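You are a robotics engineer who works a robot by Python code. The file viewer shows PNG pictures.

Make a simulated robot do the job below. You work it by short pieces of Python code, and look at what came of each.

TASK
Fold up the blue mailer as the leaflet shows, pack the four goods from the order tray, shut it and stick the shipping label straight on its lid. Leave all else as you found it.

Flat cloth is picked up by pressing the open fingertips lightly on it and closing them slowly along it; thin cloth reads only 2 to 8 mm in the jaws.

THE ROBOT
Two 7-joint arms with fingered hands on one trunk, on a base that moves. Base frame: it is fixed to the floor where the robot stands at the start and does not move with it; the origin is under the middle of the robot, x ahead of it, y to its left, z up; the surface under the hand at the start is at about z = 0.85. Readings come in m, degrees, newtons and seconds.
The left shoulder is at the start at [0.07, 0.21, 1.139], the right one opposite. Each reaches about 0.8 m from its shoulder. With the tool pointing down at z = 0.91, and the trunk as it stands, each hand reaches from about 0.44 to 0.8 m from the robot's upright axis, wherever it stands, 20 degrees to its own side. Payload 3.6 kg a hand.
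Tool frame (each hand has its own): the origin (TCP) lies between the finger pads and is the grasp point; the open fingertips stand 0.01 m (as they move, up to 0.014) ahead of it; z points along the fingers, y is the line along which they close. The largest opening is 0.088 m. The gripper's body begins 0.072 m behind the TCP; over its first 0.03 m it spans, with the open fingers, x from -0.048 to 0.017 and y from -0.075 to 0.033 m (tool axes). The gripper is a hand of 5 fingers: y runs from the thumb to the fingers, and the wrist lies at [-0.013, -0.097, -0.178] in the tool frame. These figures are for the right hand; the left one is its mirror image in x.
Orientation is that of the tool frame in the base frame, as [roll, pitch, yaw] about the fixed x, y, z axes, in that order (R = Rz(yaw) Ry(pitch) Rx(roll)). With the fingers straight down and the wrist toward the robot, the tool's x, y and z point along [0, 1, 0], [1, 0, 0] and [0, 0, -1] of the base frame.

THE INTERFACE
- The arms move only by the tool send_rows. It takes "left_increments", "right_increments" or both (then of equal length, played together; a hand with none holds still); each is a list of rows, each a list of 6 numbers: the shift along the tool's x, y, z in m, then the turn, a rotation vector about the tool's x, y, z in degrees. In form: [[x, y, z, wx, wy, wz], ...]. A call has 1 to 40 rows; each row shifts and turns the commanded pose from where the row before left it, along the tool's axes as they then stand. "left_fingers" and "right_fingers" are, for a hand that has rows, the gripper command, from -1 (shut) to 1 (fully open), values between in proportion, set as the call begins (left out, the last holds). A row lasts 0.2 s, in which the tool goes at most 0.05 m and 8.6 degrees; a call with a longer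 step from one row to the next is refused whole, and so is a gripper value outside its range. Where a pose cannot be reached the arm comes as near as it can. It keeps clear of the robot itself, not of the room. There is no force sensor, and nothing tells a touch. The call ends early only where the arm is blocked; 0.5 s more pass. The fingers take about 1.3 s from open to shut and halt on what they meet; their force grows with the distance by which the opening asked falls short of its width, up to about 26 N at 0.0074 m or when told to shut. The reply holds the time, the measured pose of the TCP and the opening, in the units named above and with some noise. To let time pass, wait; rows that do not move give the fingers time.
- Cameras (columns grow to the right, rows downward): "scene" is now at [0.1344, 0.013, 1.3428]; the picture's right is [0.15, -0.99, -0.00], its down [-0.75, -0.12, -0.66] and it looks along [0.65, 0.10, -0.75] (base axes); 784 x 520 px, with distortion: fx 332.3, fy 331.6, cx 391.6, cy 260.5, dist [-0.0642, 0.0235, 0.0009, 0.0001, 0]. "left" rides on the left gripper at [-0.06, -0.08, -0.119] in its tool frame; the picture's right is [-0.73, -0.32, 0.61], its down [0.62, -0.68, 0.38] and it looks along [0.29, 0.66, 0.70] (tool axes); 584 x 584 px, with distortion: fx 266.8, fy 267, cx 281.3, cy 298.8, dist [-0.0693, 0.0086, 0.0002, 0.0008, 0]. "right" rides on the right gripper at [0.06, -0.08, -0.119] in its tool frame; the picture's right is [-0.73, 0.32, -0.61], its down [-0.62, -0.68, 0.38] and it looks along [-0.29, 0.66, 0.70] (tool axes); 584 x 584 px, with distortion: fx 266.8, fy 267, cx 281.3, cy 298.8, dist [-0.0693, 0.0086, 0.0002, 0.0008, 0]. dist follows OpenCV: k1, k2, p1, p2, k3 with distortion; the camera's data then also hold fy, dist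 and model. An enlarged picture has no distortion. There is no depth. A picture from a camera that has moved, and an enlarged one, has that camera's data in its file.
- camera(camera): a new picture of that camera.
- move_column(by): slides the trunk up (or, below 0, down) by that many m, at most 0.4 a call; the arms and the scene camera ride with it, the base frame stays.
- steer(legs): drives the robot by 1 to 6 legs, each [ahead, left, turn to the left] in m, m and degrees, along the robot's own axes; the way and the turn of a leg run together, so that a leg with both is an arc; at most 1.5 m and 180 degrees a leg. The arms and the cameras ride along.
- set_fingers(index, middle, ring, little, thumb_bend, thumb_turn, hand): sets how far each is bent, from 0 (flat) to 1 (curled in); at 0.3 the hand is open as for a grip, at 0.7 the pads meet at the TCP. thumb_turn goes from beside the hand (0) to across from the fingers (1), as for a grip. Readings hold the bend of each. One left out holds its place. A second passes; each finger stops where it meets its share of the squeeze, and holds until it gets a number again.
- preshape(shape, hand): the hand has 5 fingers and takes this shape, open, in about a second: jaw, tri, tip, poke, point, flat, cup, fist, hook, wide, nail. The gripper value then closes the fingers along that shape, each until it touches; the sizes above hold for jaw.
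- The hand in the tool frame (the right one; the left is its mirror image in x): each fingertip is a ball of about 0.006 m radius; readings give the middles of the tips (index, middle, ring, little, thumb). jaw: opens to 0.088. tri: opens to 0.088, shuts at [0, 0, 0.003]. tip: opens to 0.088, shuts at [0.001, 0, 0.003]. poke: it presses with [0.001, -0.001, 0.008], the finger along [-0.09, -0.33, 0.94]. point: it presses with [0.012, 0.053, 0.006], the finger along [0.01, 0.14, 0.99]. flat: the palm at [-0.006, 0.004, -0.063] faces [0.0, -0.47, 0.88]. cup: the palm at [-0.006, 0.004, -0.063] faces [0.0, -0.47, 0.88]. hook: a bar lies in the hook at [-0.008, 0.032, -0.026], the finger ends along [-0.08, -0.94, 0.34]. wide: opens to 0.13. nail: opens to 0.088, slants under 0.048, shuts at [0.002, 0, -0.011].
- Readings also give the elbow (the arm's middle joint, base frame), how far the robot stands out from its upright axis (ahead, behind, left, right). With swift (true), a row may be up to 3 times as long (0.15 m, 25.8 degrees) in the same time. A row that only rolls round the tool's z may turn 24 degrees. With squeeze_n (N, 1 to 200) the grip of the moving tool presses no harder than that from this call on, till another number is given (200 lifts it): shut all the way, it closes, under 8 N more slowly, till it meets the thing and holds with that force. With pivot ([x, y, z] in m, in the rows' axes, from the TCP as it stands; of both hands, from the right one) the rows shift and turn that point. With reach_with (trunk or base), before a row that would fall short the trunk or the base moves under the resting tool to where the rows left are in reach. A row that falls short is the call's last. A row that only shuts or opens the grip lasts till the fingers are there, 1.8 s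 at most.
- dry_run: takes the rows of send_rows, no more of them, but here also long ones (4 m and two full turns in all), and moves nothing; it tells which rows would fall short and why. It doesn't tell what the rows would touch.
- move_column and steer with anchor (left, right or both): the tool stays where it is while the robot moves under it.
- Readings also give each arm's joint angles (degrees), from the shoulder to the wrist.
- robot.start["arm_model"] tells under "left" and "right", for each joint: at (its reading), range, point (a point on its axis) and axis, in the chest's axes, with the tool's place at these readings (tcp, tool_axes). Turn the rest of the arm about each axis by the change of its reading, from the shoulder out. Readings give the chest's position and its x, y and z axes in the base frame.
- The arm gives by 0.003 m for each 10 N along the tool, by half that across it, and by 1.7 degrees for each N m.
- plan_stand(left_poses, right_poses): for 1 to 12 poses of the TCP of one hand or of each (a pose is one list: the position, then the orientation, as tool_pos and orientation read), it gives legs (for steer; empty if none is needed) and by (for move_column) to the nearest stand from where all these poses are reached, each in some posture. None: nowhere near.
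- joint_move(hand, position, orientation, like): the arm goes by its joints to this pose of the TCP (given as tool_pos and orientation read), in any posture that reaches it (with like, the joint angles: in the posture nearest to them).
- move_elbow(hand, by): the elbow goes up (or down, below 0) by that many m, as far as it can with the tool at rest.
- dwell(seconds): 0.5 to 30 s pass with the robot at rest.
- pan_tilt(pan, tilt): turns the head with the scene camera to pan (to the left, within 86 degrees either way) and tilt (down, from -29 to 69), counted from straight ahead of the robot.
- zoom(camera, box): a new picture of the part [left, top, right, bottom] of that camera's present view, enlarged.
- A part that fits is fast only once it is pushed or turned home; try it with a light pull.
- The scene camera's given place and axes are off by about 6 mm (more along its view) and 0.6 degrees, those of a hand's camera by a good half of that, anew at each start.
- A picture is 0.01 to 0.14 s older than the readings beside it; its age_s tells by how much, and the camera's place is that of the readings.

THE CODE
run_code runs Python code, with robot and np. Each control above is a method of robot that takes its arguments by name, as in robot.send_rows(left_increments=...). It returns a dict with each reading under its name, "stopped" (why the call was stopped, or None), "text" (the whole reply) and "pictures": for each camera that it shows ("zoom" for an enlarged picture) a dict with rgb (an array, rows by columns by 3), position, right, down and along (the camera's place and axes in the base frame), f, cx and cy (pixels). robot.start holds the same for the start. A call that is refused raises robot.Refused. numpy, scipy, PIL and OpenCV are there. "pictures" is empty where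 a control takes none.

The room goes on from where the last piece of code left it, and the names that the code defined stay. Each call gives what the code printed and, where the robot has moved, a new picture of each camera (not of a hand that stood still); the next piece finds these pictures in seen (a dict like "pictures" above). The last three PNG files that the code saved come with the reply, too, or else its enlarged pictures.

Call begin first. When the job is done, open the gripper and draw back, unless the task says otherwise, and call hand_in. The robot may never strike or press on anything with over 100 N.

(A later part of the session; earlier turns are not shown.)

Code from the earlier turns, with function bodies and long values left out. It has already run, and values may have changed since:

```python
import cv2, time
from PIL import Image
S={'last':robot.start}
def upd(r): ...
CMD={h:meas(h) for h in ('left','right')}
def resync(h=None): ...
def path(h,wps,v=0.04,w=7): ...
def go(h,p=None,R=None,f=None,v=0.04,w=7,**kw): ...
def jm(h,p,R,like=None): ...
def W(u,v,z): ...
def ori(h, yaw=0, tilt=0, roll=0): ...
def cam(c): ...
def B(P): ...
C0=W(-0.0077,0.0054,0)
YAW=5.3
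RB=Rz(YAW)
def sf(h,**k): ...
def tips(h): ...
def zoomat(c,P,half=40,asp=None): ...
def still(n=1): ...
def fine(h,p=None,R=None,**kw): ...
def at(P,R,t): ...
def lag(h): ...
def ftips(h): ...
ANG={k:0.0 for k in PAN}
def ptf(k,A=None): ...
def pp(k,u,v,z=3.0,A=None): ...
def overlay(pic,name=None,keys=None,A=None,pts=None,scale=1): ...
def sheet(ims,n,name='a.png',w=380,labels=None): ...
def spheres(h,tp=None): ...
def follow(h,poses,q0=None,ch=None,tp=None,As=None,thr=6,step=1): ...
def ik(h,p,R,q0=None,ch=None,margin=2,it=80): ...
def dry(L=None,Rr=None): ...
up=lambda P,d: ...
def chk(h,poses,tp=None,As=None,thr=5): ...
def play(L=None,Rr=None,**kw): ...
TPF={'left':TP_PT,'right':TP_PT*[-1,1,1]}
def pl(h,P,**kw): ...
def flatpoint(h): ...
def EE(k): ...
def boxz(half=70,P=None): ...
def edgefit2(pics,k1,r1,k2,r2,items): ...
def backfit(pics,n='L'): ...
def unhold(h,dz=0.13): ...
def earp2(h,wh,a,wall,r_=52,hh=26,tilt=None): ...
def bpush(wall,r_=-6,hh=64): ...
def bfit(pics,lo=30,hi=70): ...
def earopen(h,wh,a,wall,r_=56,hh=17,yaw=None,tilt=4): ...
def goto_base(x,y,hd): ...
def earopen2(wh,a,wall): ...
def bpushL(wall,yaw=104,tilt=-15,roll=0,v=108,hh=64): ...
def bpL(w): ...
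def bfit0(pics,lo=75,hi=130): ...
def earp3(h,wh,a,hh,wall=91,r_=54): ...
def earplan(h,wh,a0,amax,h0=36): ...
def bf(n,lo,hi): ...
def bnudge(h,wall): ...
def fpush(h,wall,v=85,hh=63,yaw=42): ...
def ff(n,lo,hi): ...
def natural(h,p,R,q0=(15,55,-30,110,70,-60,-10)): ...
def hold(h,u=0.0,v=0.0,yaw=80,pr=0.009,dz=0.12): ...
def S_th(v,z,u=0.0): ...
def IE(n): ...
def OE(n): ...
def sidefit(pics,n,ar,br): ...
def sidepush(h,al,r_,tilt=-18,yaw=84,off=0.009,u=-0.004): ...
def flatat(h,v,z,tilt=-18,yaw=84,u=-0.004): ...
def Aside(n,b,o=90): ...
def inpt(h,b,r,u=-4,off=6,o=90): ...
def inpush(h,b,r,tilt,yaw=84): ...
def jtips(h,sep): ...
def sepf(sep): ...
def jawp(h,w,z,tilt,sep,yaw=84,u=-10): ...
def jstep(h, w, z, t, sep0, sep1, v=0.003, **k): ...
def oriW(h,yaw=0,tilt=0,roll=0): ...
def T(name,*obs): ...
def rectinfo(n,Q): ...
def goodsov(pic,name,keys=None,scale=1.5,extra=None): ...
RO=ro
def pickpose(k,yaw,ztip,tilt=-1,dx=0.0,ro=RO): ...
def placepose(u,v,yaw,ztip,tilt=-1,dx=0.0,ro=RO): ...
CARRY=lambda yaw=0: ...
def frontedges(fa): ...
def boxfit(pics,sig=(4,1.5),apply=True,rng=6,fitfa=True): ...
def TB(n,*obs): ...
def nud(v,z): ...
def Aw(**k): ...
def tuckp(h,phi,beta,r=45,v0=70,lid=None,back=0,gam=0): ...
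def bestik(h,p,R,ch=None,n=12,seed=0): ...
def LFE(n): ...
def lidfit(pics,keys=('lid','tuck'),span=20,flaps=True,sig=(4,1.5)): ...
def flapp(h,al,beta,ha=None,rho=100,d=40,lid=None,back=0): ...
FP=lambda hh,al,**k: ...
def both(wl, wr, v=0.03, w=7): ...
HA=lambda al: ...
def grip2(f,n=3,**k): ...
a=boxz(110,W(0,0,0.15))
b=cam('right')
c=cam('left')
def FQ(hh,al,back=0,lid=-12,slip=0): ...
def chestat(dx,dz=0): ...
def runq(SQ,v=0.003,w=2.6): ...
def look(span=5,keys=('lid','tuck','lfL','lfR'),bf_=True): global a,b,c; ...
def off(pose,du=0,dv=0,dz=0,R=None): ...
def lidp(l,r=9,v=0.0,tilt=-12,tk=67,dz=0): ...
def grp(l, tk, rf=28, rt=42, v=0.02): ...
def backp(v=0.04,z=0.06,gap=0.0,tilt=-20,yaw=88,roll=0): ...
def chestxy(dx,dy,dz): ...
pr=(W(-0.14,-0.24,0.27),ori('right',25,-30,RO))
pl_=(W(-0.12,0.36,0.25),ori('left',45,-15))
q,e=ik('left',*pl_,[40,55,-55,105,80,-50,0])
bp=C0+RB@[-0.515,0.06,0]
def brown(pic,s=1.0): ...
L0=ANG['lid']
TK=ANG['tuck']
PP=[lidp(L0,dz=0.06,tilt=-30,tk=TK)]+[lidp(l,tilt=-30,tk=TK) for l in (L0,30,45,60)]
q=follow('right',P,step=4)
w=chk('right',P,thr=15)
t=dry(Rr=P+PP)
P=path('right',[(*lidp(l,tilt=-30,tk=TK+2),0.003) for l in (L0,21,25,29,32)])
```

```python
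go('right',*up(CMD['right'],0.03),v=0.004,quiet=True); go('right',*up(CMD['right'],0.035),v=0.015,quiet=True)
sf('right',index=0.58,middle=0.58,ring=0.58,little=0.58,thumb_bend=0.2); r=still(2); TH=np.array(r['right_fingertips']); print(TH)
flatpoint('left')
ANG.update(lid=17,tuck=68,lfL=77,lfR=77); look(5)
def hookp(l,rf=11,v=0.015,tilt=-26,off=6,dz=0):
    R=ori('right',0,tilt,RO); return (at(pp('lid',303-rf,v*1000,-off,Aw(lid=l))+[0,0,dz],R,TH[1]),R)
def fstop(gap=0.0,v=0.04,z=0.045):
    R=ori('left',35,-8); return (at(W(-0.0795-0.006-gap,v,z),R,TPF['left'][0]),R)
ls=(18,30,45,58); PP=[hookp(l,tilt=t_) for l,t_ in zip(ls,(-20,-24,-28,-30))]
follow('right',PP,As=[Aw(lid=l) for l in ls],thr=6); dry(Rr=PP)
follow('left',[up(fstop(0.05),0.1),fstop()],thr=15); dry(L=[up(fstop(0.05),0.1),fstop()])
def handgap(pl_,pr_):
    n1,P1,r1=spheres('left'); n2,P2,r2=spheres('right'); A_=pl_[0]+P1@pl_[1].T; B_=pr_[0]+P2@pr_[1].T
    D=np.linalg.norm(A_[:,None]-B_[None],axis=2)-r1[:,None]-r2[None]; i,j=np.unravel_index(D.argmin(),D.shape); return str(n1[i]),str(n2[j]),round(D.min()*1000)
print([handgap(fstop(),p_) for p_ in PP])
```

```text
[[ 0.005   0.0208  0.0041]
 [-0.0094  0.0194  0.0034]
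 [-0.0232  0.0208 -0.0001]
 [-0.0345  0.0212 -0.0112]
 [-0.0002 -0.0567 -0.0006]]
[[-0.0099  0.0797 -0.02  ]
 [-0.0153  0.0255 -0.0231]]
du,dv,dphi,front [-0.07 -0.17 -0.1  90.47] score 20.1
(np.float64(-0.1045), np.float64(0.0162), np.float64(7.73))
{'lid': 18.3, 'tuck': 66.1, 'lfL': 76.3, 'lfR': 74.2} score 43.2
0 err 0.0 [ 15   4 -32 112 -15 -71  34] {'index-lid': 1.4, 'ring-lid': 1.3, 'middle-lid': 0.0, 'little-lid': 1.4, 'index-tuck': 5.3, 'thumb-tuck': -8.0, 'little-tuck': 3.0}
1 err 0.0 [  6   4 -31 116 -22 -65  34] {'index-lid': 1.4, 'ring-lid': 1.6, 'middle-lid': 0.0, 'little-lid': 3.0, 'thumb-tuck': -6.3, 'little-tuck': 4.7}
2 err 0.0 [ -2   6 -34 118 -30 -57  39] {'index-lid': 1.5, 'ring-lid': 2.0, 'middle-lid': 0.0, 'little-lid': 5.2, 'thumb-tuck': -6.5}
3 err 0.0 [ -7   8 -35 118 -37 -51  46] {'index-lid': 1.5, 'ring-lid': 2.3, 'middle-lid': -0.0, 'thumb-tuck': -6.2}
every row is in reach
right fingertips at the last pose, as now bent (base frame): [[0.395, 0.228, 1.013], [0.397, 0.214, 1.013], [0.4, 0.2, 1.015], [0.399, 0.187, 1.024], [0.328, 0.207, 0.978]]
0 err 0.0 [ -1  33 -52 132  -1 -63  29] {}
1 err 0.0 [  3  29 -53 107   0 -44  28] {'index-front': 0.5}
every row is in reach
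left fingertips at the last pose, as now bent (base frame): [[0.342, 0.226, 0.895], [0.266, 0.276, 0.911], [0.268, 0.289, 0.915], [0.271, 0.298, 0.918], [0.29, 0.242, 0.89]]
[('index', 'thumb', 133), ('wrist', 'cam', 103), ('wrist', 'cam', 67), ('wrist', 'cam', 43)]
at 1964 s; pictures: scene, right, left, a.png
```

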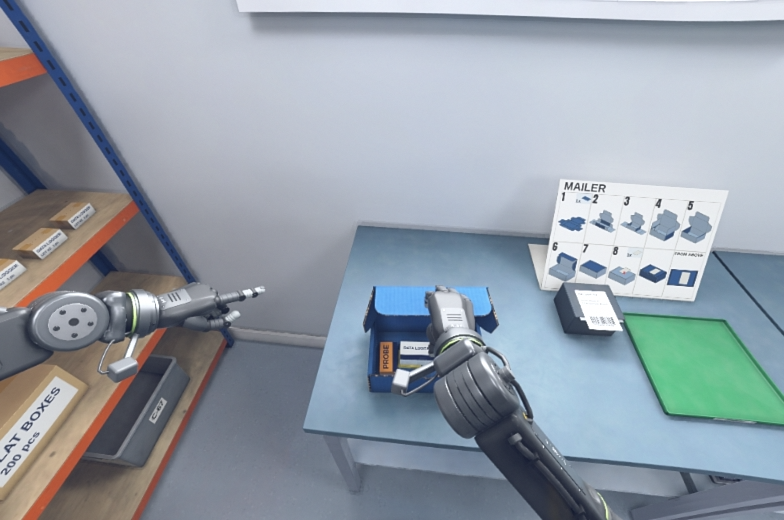

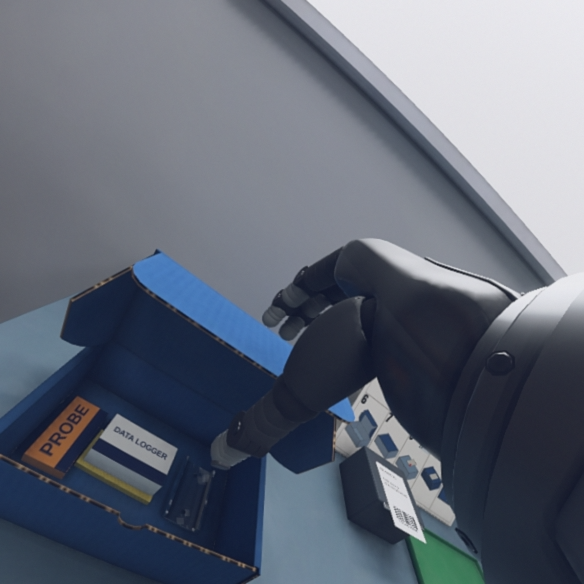

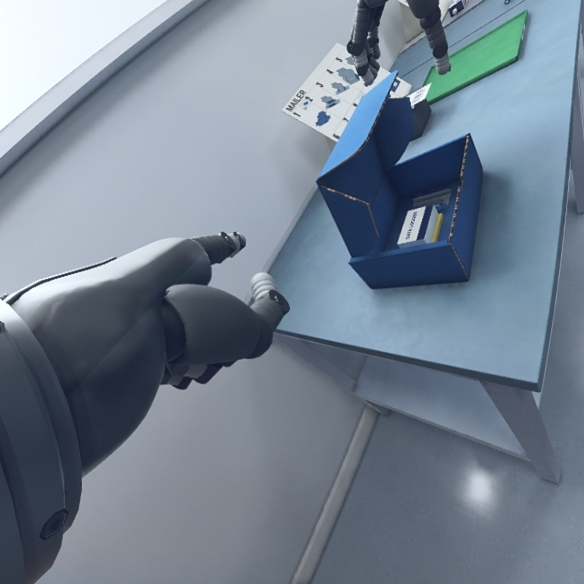

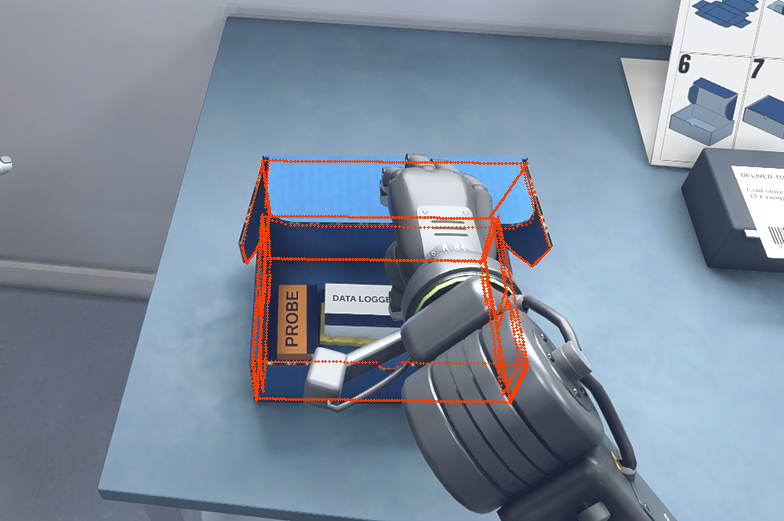

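```python
sf('right',thumb_turn=0.0,thumb_bend=0.3); r=still(2); TH=np.array(r['right_fingertips']); print(TH)
TT=lambda l: float(np.interp(l,[18,30,45,58],[-20,-24,-28,-30]))
ls=(18,30,45,58); PP=[hookp(l,tilt=TT(l)) for l in ls]
follow('right',PP,As=[Aw(lid=l) for l in ls],thr=8); print([handgap(fstop(),p_) for p_ in PP])
P=path('left',[(W(-0.17,0.22,0.16),fstop()[1],0.03),(*up(fstop(0.03),0.03),0.025),(*fstop(0.012),0.008)]); w=chk('left',P,thr=8); print(w,min(handgap(p_,CMD['right'])[2] for p_ in P)); t=dry(L=P); assert 'every row' in t and not w
pl('left',P); fine('left'); go('left',*fstop(0.0005),v=0.002,quiet=True); still(); print(ftips('left')[0])
P=path('right',[(*hookp(18,tilt=-20,off=12,dz=0.035),0.01),(*hookp(18,tilt=-20,off=11),0.005)]); w=chk('right',P,thr=2); print(w); t=dry(Rr=P); assert 'every row' in t and not w
pl('right',P); fine('right'); print(ftips('right'))
a=boxz(110,W(0,0,0.13)); overlay(a,'a.png'); b=cam('right'); overlay(b,'b.png',scale=1.5)
```

```text
[[ 0.005   0.0208  0.0041]
 [-0.0094  0.0194  0.0034]
 [-0.0232  0.0208 -0.0001]
 [-0.0341  0.0225 -0.011 ]
 [ 0.0871 -0.0314 -0.0522]]
0 err 0.0 [ 15   4 -32 112 -15 -71  34] {'index-lid': 1.4, 'ring-lid': 1.3, 'middle-lid': 0.0, 'little-lid': 2.7, 'index-tuck': 5.3, 'ring-tuck': 7.0, 'middle-tuck': 7.5, 'little-tuck': 4.3}
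1 err 0.0 [  6   4 -31 116 -22 -65  34] {'index-lid': 1.4, 'ring-lid': 1.6, 'middle-lid': 0.0, 'little-lid': 4.3, 'index-tuck': 7.2, 'ring-tuck': 7.6, 'middle-tuck': 8.0, 'little-tuck': 6.0}
2 err 0.0 [ -2   6 -34 118 -30 -57  39] {'index-lid': 1.5, 'ring-lid': 2.0, 'middle-lid': 0.0, 'little-lid': 6.4, 'middle-tuck': 8.0}
3 err 0.0 [ -7   8 -35 118 -37 -51  46] {'index-lid': 1.5, 'ring-lid': 2.3, 'middle-lid': -0.0, 'middle-tuck': 8.0}
[('wrist', 'cam', 136), ('wrist', 'cam', 103), ('wrist', 'cam', 67), ('wrist', 'cam', 43)]
{} 107
every row is in reach
left fingertips at the last pose, as now bent (base frame): [[0.33, 0.223, 0.895], [0.254, 0.273, 0.91], [0.256, 0.286, 0.915], [0.26, 0.296, 0.918], [0.278, 0.239, 0.89]]
left pos [0.2626 0.2611 0.8647] err mm [-0.9  0.2  0.6] rot err [-0.1 -0.2  0.1] open 0.0397 t 1971.1
left pos [0.2622 0.2608 0.8633] err mm [-1.3 -0.1 -0.8] rot err [-0.1 -0.2  0.1] open 0.0397 t 1972.9
[-84.   39.6  44.3]
{}
every row is in reach
right fingertips at the last pose, as now bent (base frame): [[0.476, 0.246, 1.067], [0.479, 0.232, 1.067], [0.482, 0.219, 1.069], [0.483, 0.205, 1.078], [0.391, 0.308, 1.126]]
right pos [0.4565 0.2353 1.0635] err mm [-0.9 -1.   0.1] rot err [ 0.1 -0.2 -0.3] open 0.105 t 1979.4
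right pos [0.4565 0.2363 1.0646] err mm [-0.9 -0.   1.2] rot err [-0.1  0.3  0.1] open 0.105 t 1981.6
[[ 49.1  29.6 218.2]
 [ 48.   15.2 217.2]
 [ 48.6   1.2 219.8]
 [ 46.5 -12.  229.2]
 [-20.3 108.4 278.4]]
at 1982 s; pictures: scene, right, left, a.png, b.png
```

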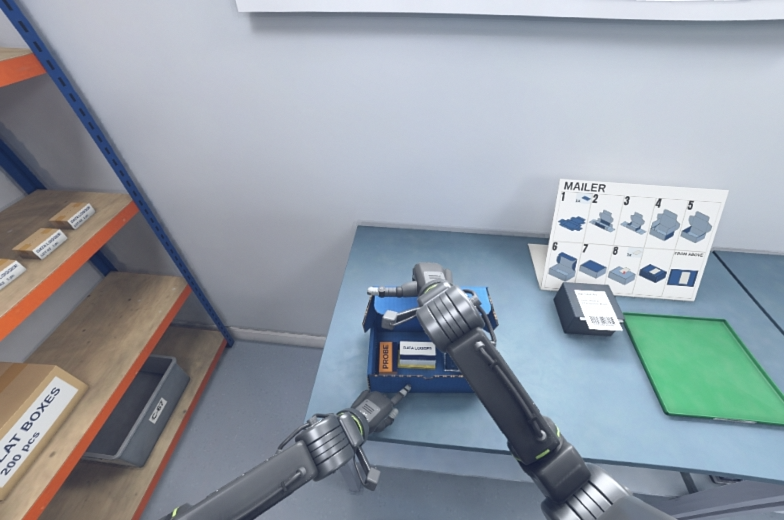

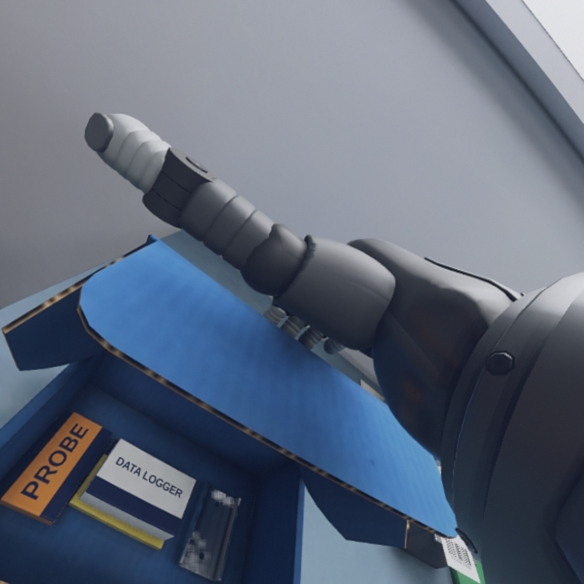

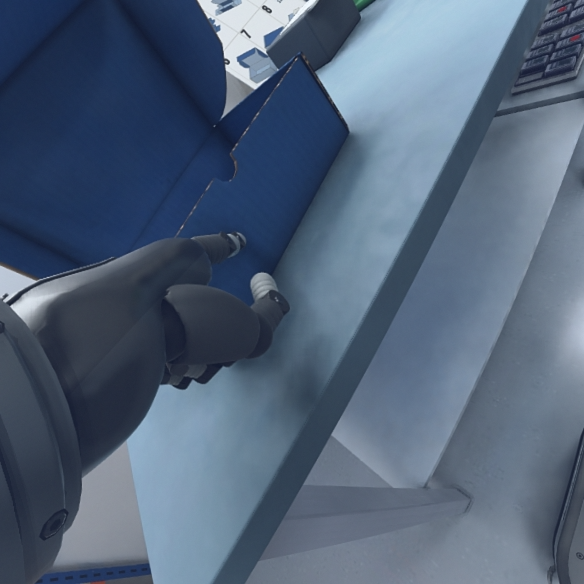

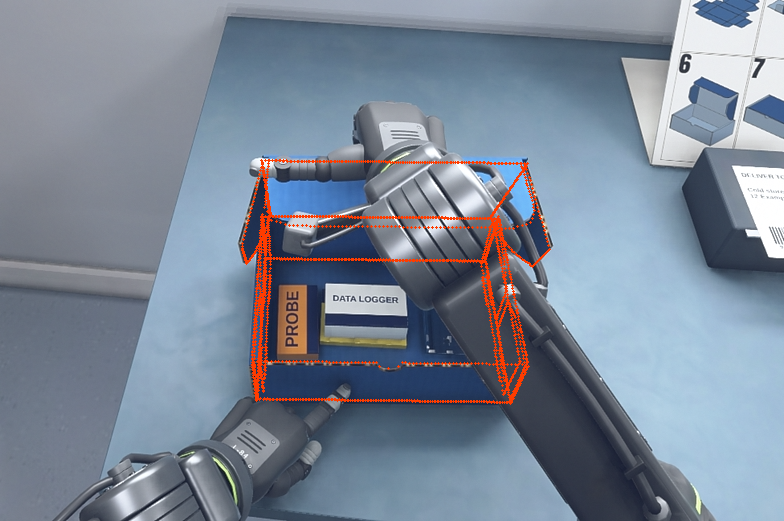

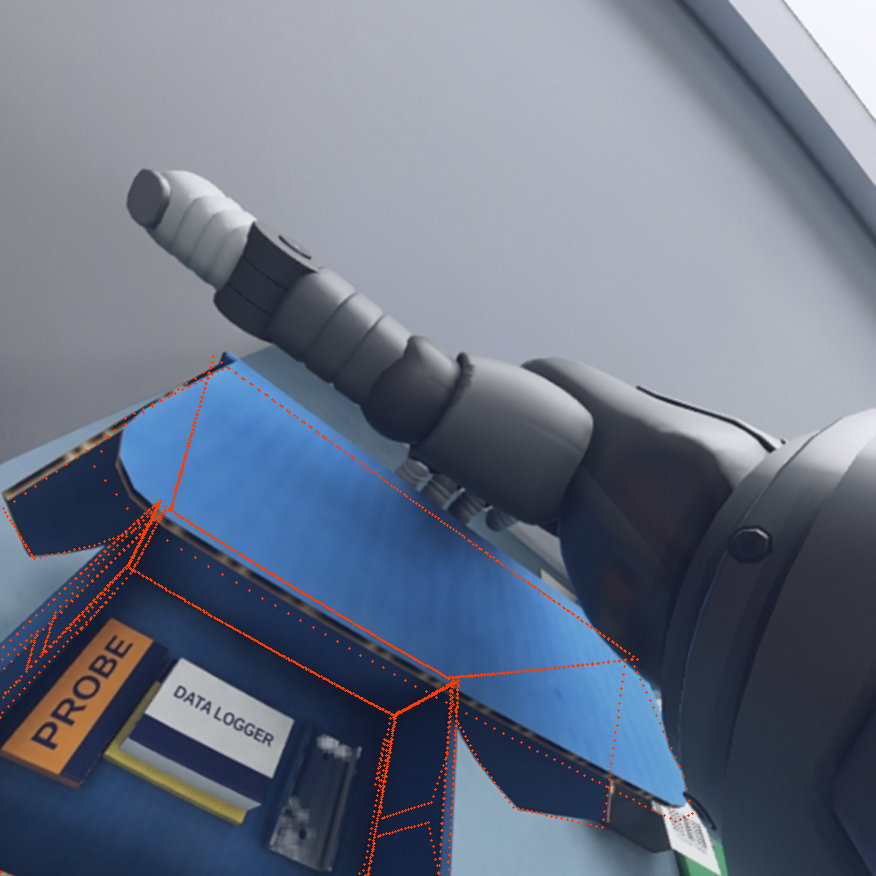

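```python
def pull(ls,rf=14):
    P=path('right',[(*hookp(l,rf=rf,tilt=TT(l)),0.003) for l in ls]); pl('right',P,quiet=True); r=still(); print(np.round(lag('right'),1),np.round(lag('left'),1),r['right_bend'],ftips('right')[1],ftips('left')[0])
go('right',*hookp(18,rf=14,tilt=-20,off=9),v=0.003,quiet=True)
pull((19,22,25,27.5))
ANG.update(lid=26,tuck=69,lfL=83,lfR=83); look(7); overlay(b,'b.png',scale=1.5); Image.fromarray(a['rgb']).save('c.png')
```

```text
[-0.8  0.1  2.9] [-2.  -1.4 -0.6] [0.59, 0.58, 0.58, 0.57, 0.35, 0.03] [ 22.7  16.2 206.2] [-86.3  37.2  45.4]
du,dv,dphi,front [-3.2  -0.22  0.16 90.47] score 26.0
(np.float64(-0.1076), np.float64(0.0156), np.float64(7.89))
{'lid': 28.0, 'tuck': 55.8, 'lfL': 73.1, 'lfR': 72.5} score 30.1
at 1985 s; pictures: scene, right, a.png, b.png, c.png
```

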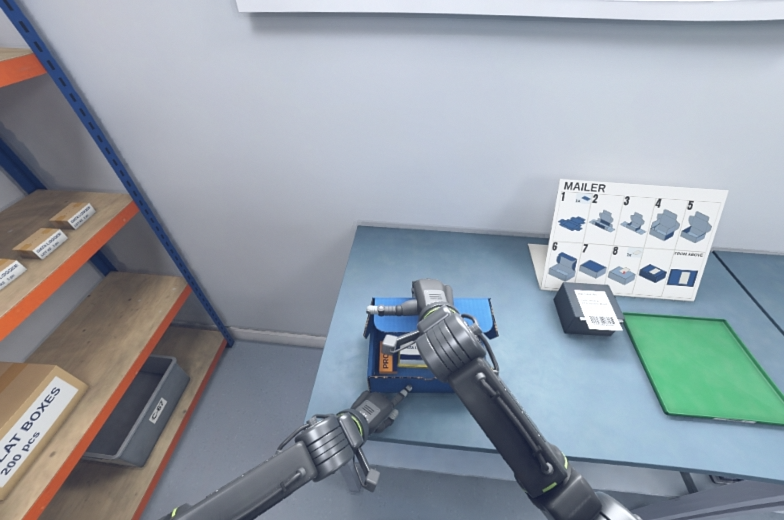

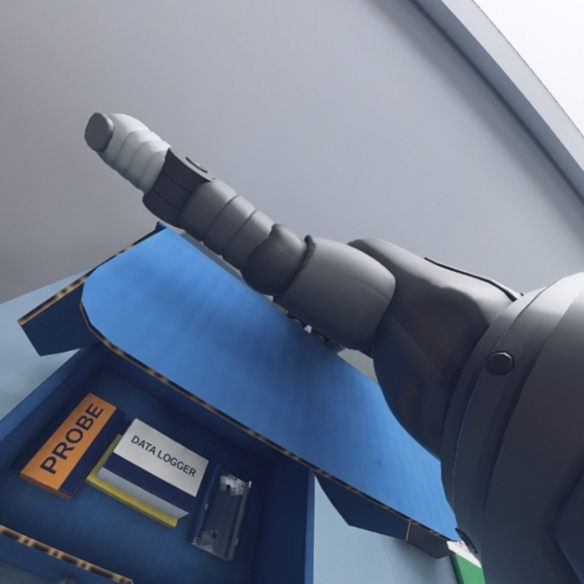

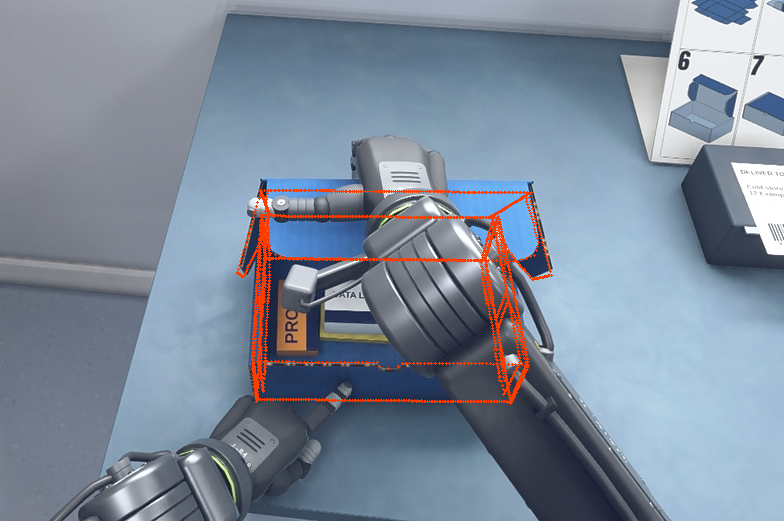

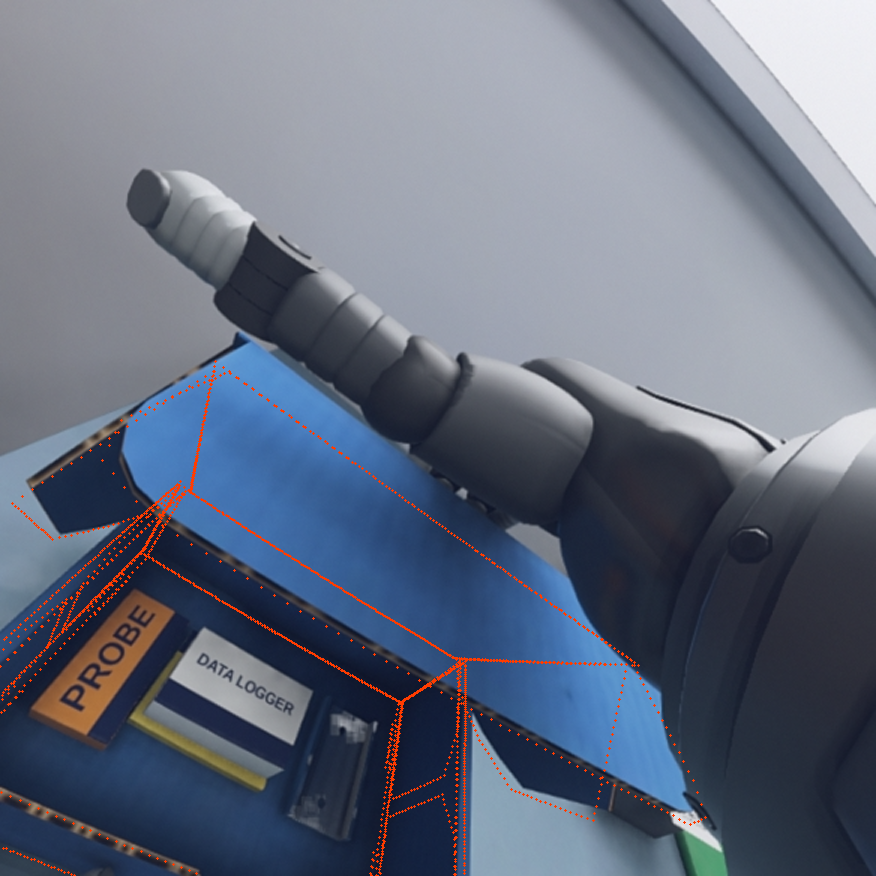

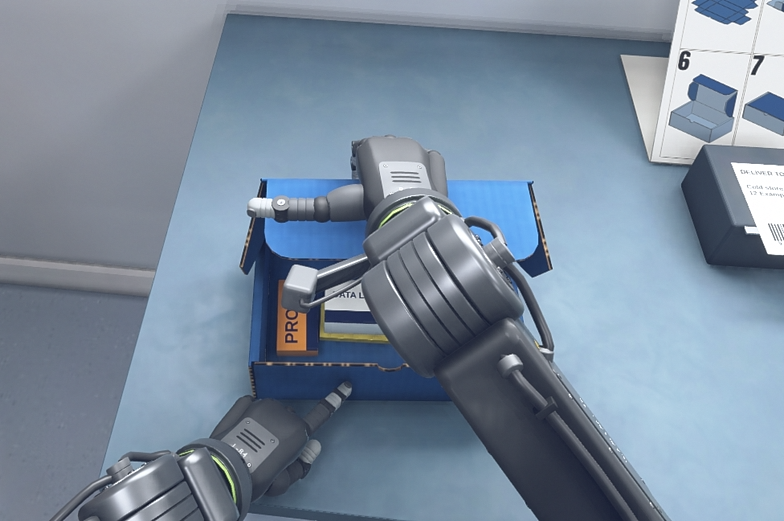

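```python
ANG.update(lid=24,tuck=68,lfL=80,lfR=80)
sl=zoomat('scene',W(0.0,0.12,0.14),32); sr=zoomat('scene',W(0.0,-0.12,0.14),32)
lidfit([a,b,sl,sr],keys=('lid','lfL','lfR'),span=8,sig=(4,1.5))
sheet([overlay(sl,keys=['lfL','lid']),overlay(sr,keys=['lfR','lid'])],2,'a.png',w=700); overlay(b,'b.png',scale=1.5)
```

```text
{'lid': 25.1, 'lfL': 78.3, 'lfR': 74.8} score 48.9
at 1985 s; pictures: a.png, b.png
```

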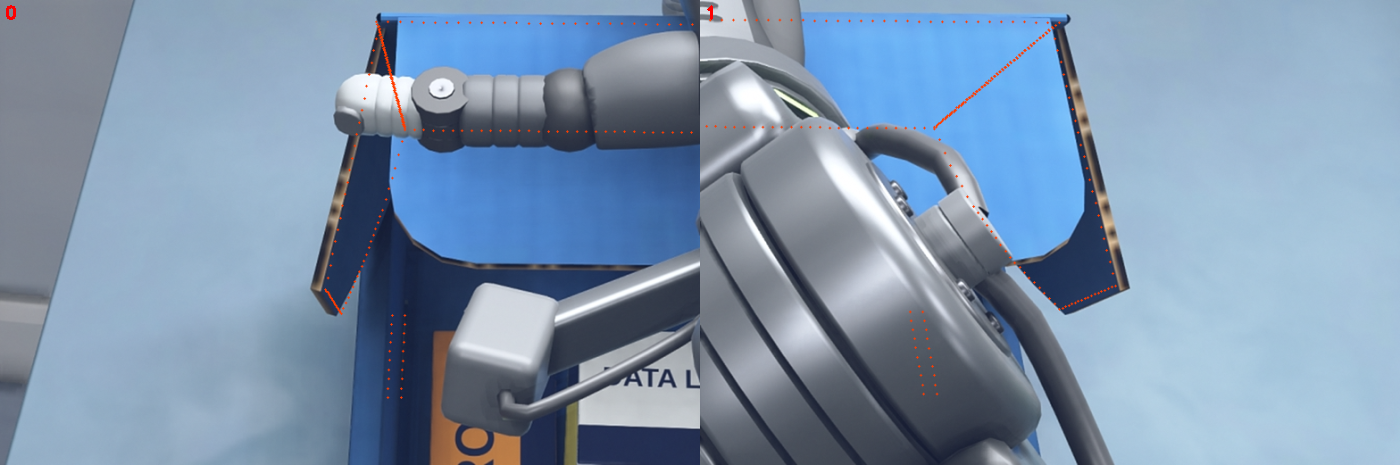

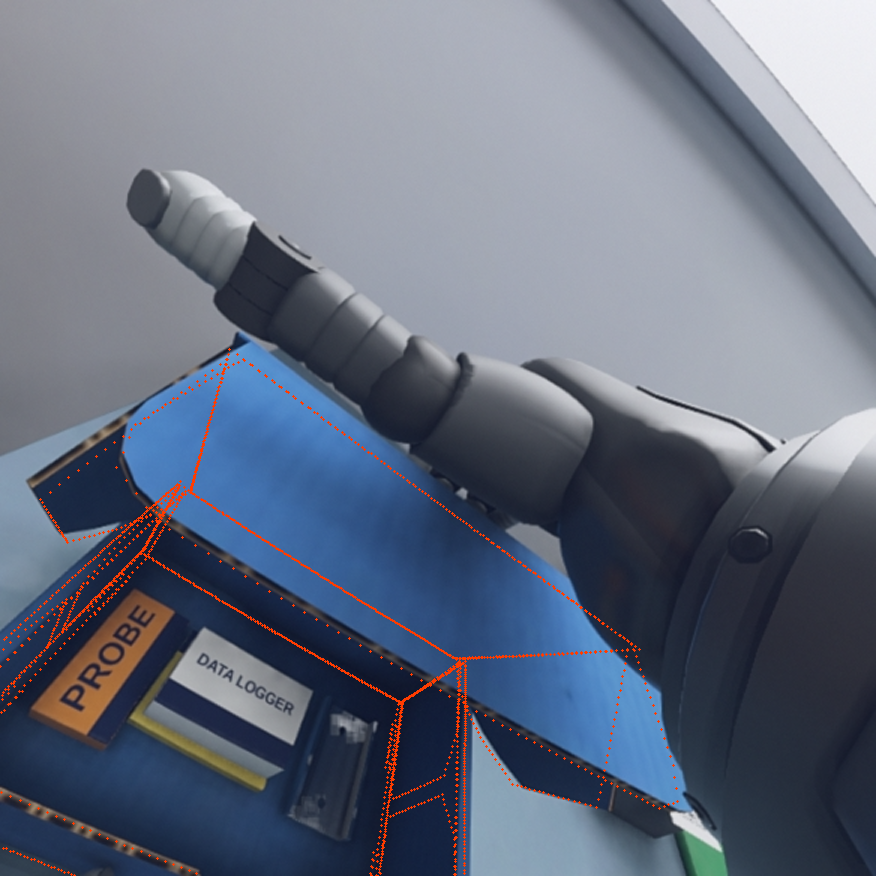

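```python
P=path('right',[(*hookp(l,rf=14,tilt=TT(l)),0.003) for l in (23,19)]+[(*hookp(17,rf=14,tilt=-20,off=11),0.003),(*hookp(17,rf=14,tilt=-20,off=12,dz=0.05),0.008)]); pl('right',P,quiet=True)
P=path('left',[(*fstop(0.02),0.008),(*up(fstop(0.03),0.05),0.02),(W(-0.10,0.27,0.17),ori('left',62,-5),0.03)]); w=chk('left',P,thr=2); t=dry(L=P); assert 'every row' in t; print(w); pl('left',P)
P=path('right',[(W(0.0,-0.12,0.29),ori('right',25,-20),0.025),(W(-0.03,-0.29,0.20),ori('right',62,-5),0.03)]); w=chk('right',P,thr=10); t=dry(Rr=P); assert 'every row' in t and not w; pl('right',P)
flatpoint('right')
bp=C0+RB@[-0.47,0.0,0]; goto_base(bp[0],bp[1],YAW); still()
print(S['last']['left_joint angles'],S['last']['right_joint angles'])
ANG.update(lid=18,tuck=68,lfL=76,lfR=75); look(5); overlay(b,'b.png',scale=1.5); overlay(c,'c.png',scale=1.5)
```

```text
every row is in reach
left fingertips at the last pose, as now bent (base frame): [[0.317, 0.379, 1.048], [0.272, 0.457, 1.068], [0.28, 0.468, 1.073], [0.288, 0.474, 1.076], [0.277, 0.417, 1.045]]
{}
left pos [0.2743 0.4441 1.0209] err mm [ 2.  -1.3  0.9] rot err [ 0.   0.3 -0.2] open 0.0401 t 1993.1
every row is in reach
right fingertips at the last pose, as now bent (base frame): [[0.467, -0.063, 1.052], [0.481, -0.071, 1.048], [0.496, -0.075, 1.052], [0.507, -0.072, 1.064], [0.373, -0.089, 1.117]]
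right pos [ 0.4675 -0.0845  1.0515] err mm [-0.7 -0.6  1.5] rot err [0.1 0.2 0.2] open 0.1025 t 1996.5
[[ 0.01    0.08   -0.0206]
 [ 0.0153  0.0255 -0.0217]]
None [-0.0245, 0.1034, 13.5] tips [-0.1538  0.1445  0.1975] [-0.0295 -0.2504  0.2295]
[29.3, 70.6, -53.7, 118.9, 81.6, -40.0, -27.0] [17.2, 60.2, -15.2, 90.7, 96.9, -70.3, -59.0]
du,dv,dphi,front [ 5.47 -1.24 -0.8  90.44] score 46.7
(np.float64(-0.102), np.float64(0.0151), np.float64(7.09))
{'lid': 18.8, 'tuck': 67.6, 'lfL': 72.3, 'lfR': 71.1} score 52.0
at 2003 s; pictures: scene, right, left, a.png, b.png, c.png
```

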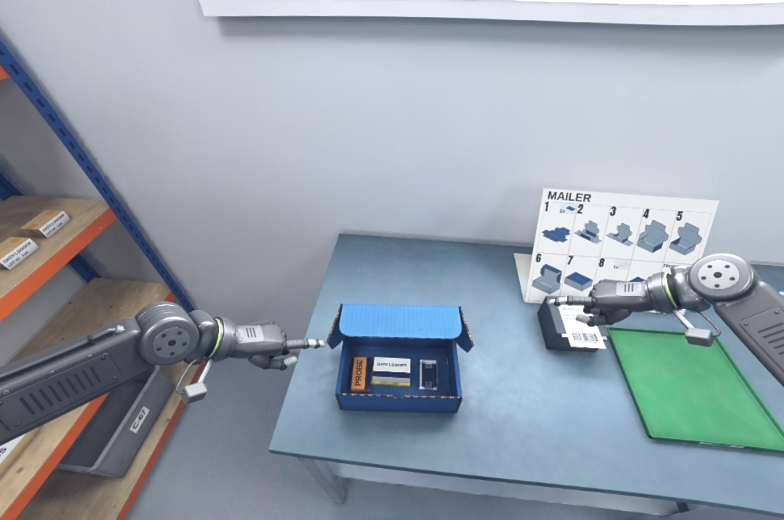

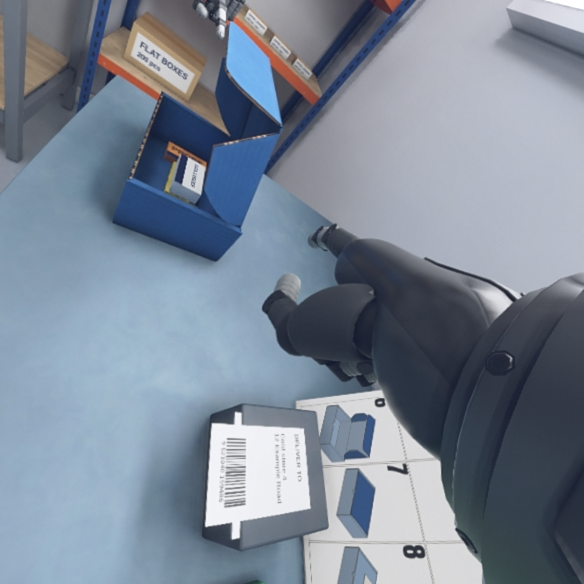

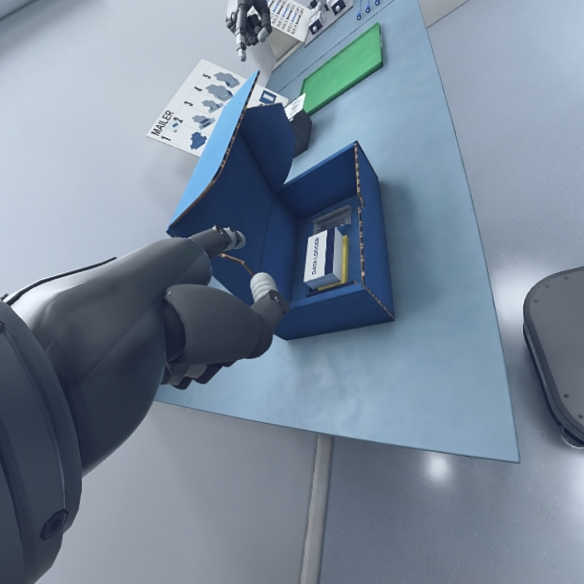

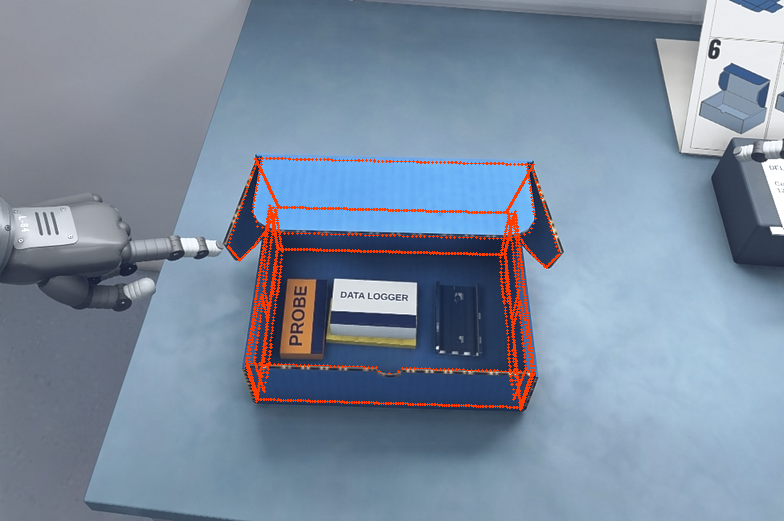

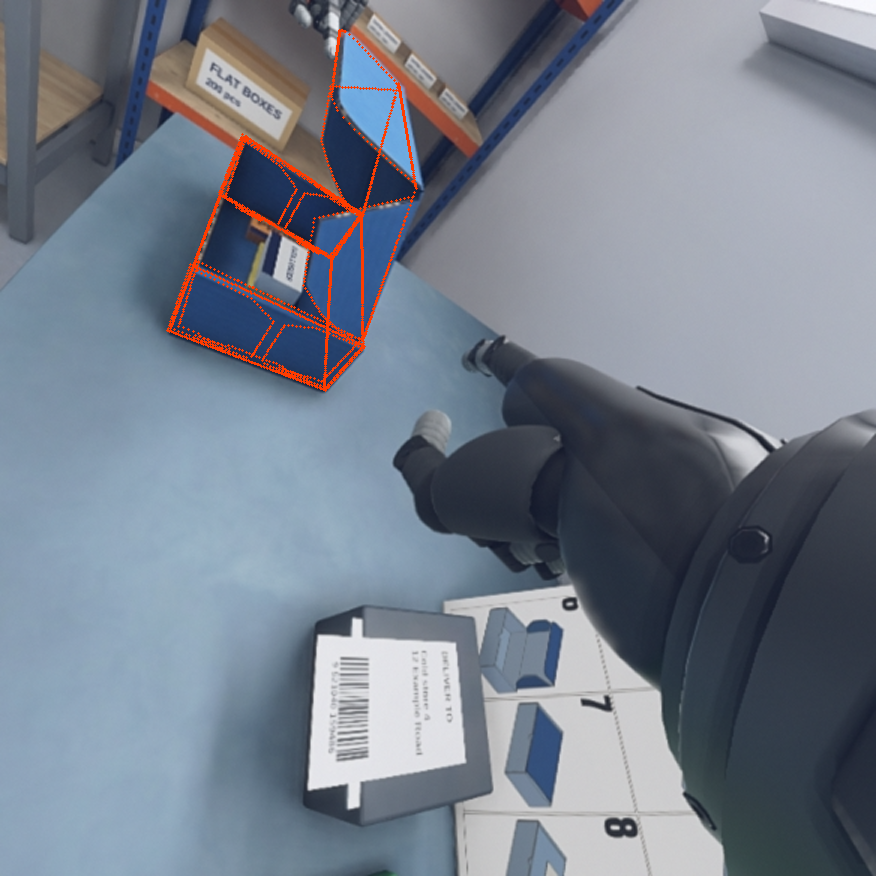

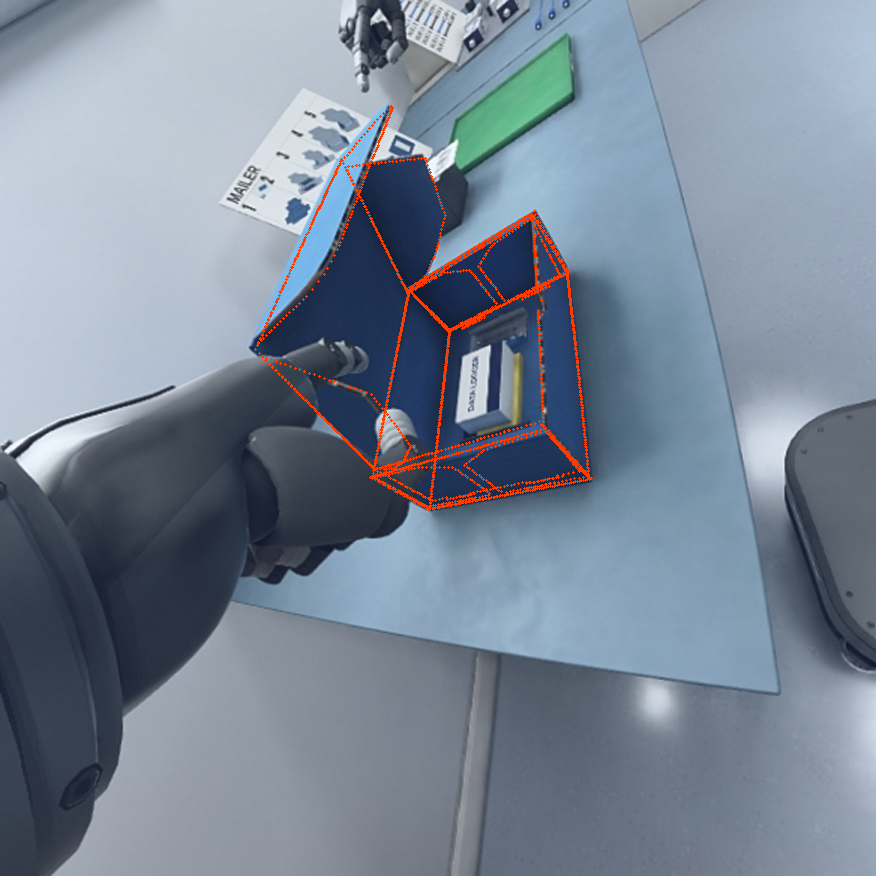

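```python
def FI(hh,al,lid,rho=112,d=35,off=6,yaw=78,tilt=-18):
    s=1 if hh=='left' else -1; n='lfL' if hh=='left' else 'lfR'; R=ori(hh,yaw,tilt)
    return (at(pp(n,154+rho,s*(110.5+d),-off,Aw(**{n:al,'lid':lid})),R,TPF[hh][0]),R)
L0=18.8
SQ=[(72,L0,30),(72,L0,9),(83,L0,6),(94,L0,6),(94,35,6),(94,48,6),(94,60,6)]
for hh in ('left','right'): follow(hh,[FI(hh,f,l,off=o) for f,l,o in SQ],As=[Aw(lfL=f,lfR=f,lid=l) for f,l,o in SQ],thr=8,step=2)
L,Rr=both([off(CMD['left'],0,0.035,0),FI('left',72,L0,off=35)],[CMD['right'],FI('right',72,L0,off=35)],v=0.02)
w=(chk('left',L,thr=8),chk('right',Rr,thr=8)); print(w); t=dry(L=L+[FI('left',f,l,off=o) for f,l,o in SQ],Rr=Rr+[FI('right',f,l,off=o) for f,l,o in SQ]); assert 'every row' in t and w==({},{})
play(L=L,Rr=Rr)
L,Rr=both([FI('left',72,L0,off=10)],[FI('right',71,L0,off=10)],v=0.006); play(L=L,Rr=Rr,quiet=True); fine('left'); fine('right')
def runi(SQ,v=0.003,**k):
    L,Rr=both([FI('left',f,l,**k) for f,l in SQ],[FI('right',f,l,**k) for f,l in SQ],v=v); r=play(L=L,Rr=Rr,quiet=True); still(); print(np.round(lag('left'),1),np.round(lag('right'),1),ftips('left')[0],ftips('right')[0],'want',np.round(B(L[-1][0]+L[-1][1]@TPF['left'][0])*1000,1))
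runi([(f,L0) for f in (72,80,88,95)],v=0.002)
ANG.update(lfL=92,lfR=92); look(5); Image.fromarray(a['rgb']).save('b.png')
```

```text
0 err 0.0 [ 33  52 -47  81 115 -59 -81] {}
2 err 0.0 [ 31  50 -47  86 111 -55 -76] {'index-lfL': -0.2}
4 err 0.0 [ 25  51 -45  89 109 -53 -77] {'index-lfL': -0.2}
6 err 0.0 [ 18  47 -42  86 108 -52 -84] {'index-lfL': -0.3}
0 err 0.0 [ 24  49 -34  84 107 -63 -78] {}
2 err 0.0 [ 25  51 -40  88 108 -56 -74] {'index-lfR': 0.1}
4 err 0.0 [ 20  51 -40  91 107 -52 -76] {'index-lfR': 0.1}
6 err 0.0 [ 14  48 -38  88 106 -51 -83] {'index-lfR': 0.0}
({}, {})
every row is in reach
left fingertips at the last pose, as now bent (base frame): [[0.373, 0.312, 0.958], [0.352, 0.403, 0.957], [0.362, 0.411, 0.961], [0.371, 0.416, 0.964], [0.347, 0.359, 0.943]]
right fingertips at the last pose, as now bent (base frame): [[0.426, 0.084, 0.957], [0.444, -0.007, 0.957], [0.457, -0.011, 0.959], [0.467, -0.011, 0.963], [0.421, 0.031, 0.941]]
left pos [0.4009 0.4317 0.9863] err mm [-3.5  0.6  0.1] rot err [-0.1 -0.   0.2] open 0.0401 t 2005.3
right pos [ 0.5028 -0.0128  0.9856] err mm [0.6 0.4 0.1] rot err [-0.3 -0.3 -0.2] open 0.0397 t 2005.3
left pos [0.4033 0.4062 0.9835] err mm [ 0.9 -0.1 -0.3] rot err [-0.1  0.  -0.2] open 0.0401 t 2008.7
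right pos [0.4913 0.0085 0.9819] err mm [ 0.9  0.5 -1.3] rot err [ 0.3  0.  -0.2] open 0.0397 t 2010.6
[0.7 0.1 0.3] [-0.5  1.2  0.4] [  9.7 115.7 173.7] [   5.7 -112.8  178.9] want [  8.2 116.2 175.4]
du,dv,dphi,front [-0.55  0.04  0.15 90.42] score 45.6
(np.float64(-0.1025), np.float64(0.0151), np.float64(7.24))
{'lid': 14.9, 'tuck': 68.8, 'lfL': 95.9, 'lfR': 97.6} score 36.4
at 2014 s; pictures: scene, right, left, a.png, b.png
```

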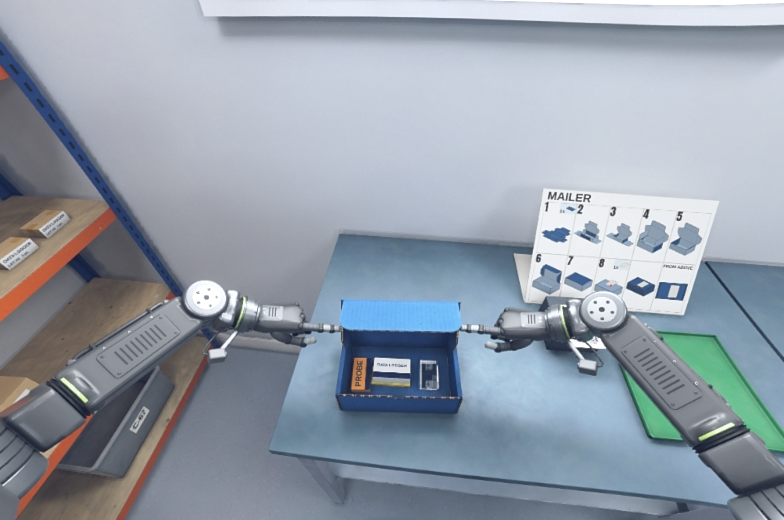

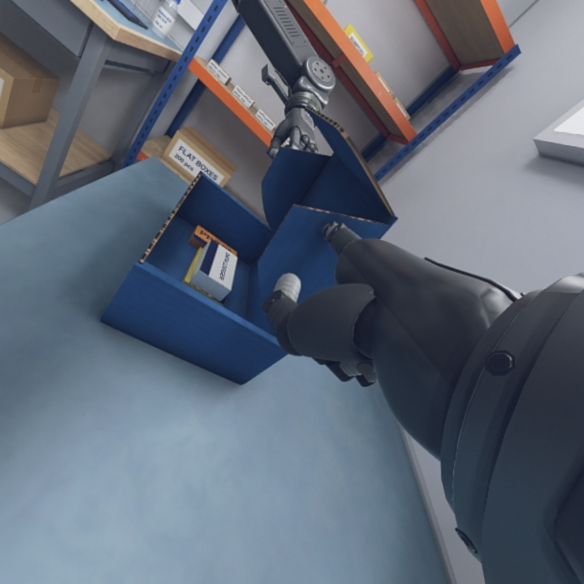

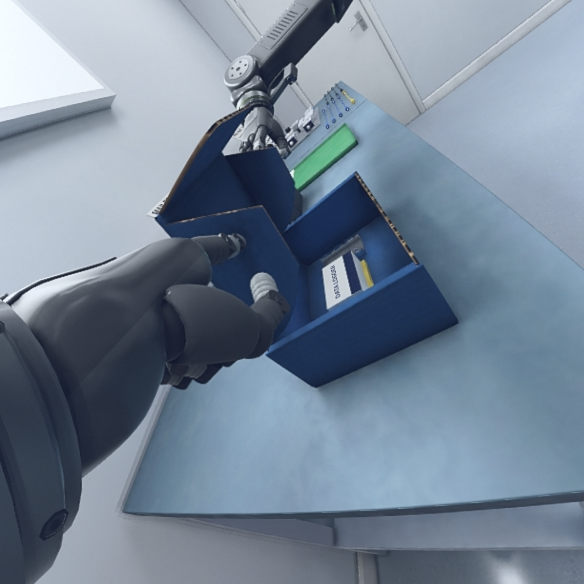

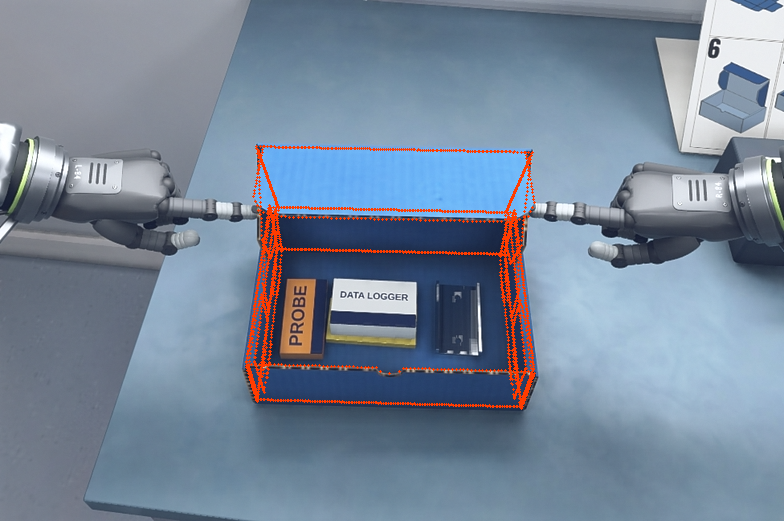

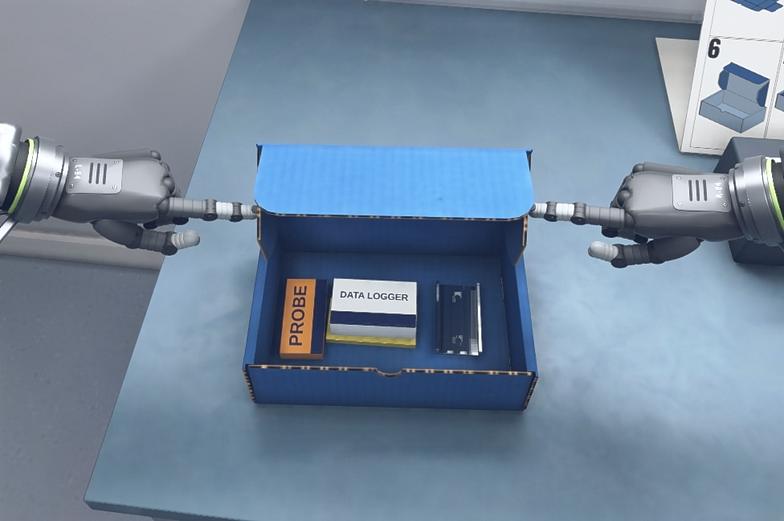

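```python
runi([(95,l) for l in (23,28,33,38)],v=0.003)
ANG.update(lid=31); look(7); Image.fromarray(a['rgb']).save('b.png')
for hh in ('left','right'):
    n='lfL' if hh=='left' else 'lfR'; Rk,t=ptf(n); loc=(B(tips(hh)[0])*1000-t)@Rk; print(hh,np.round(loc-[154,110.5*(1 if hh=='left' else -1),0],1).tolist())
```

```text
[ 0.8 -0.3  0.7] [ 0.5 -0.1 -0.1] [-19.1 114.3 147.9] [ -19.2 -116.   148.9] want [-19.3 116.2 147.5]
du,dv,dphi,front [-0.11 -0.03  0.36 90.49] score 45.6
(np.float64(-0.1026), np.float64(0.0151), np.float64(7.6))
{'lid': 32.0, 'tuck': 60.0, 'lfL': 58.8, 'lfR': 89.5} score 17.1
left [107.6, 41.5, 23.3]
right [109.2, -46.9, -2.2]
at 2019 s; pictures: scene, right, left, a.png, b.png
```

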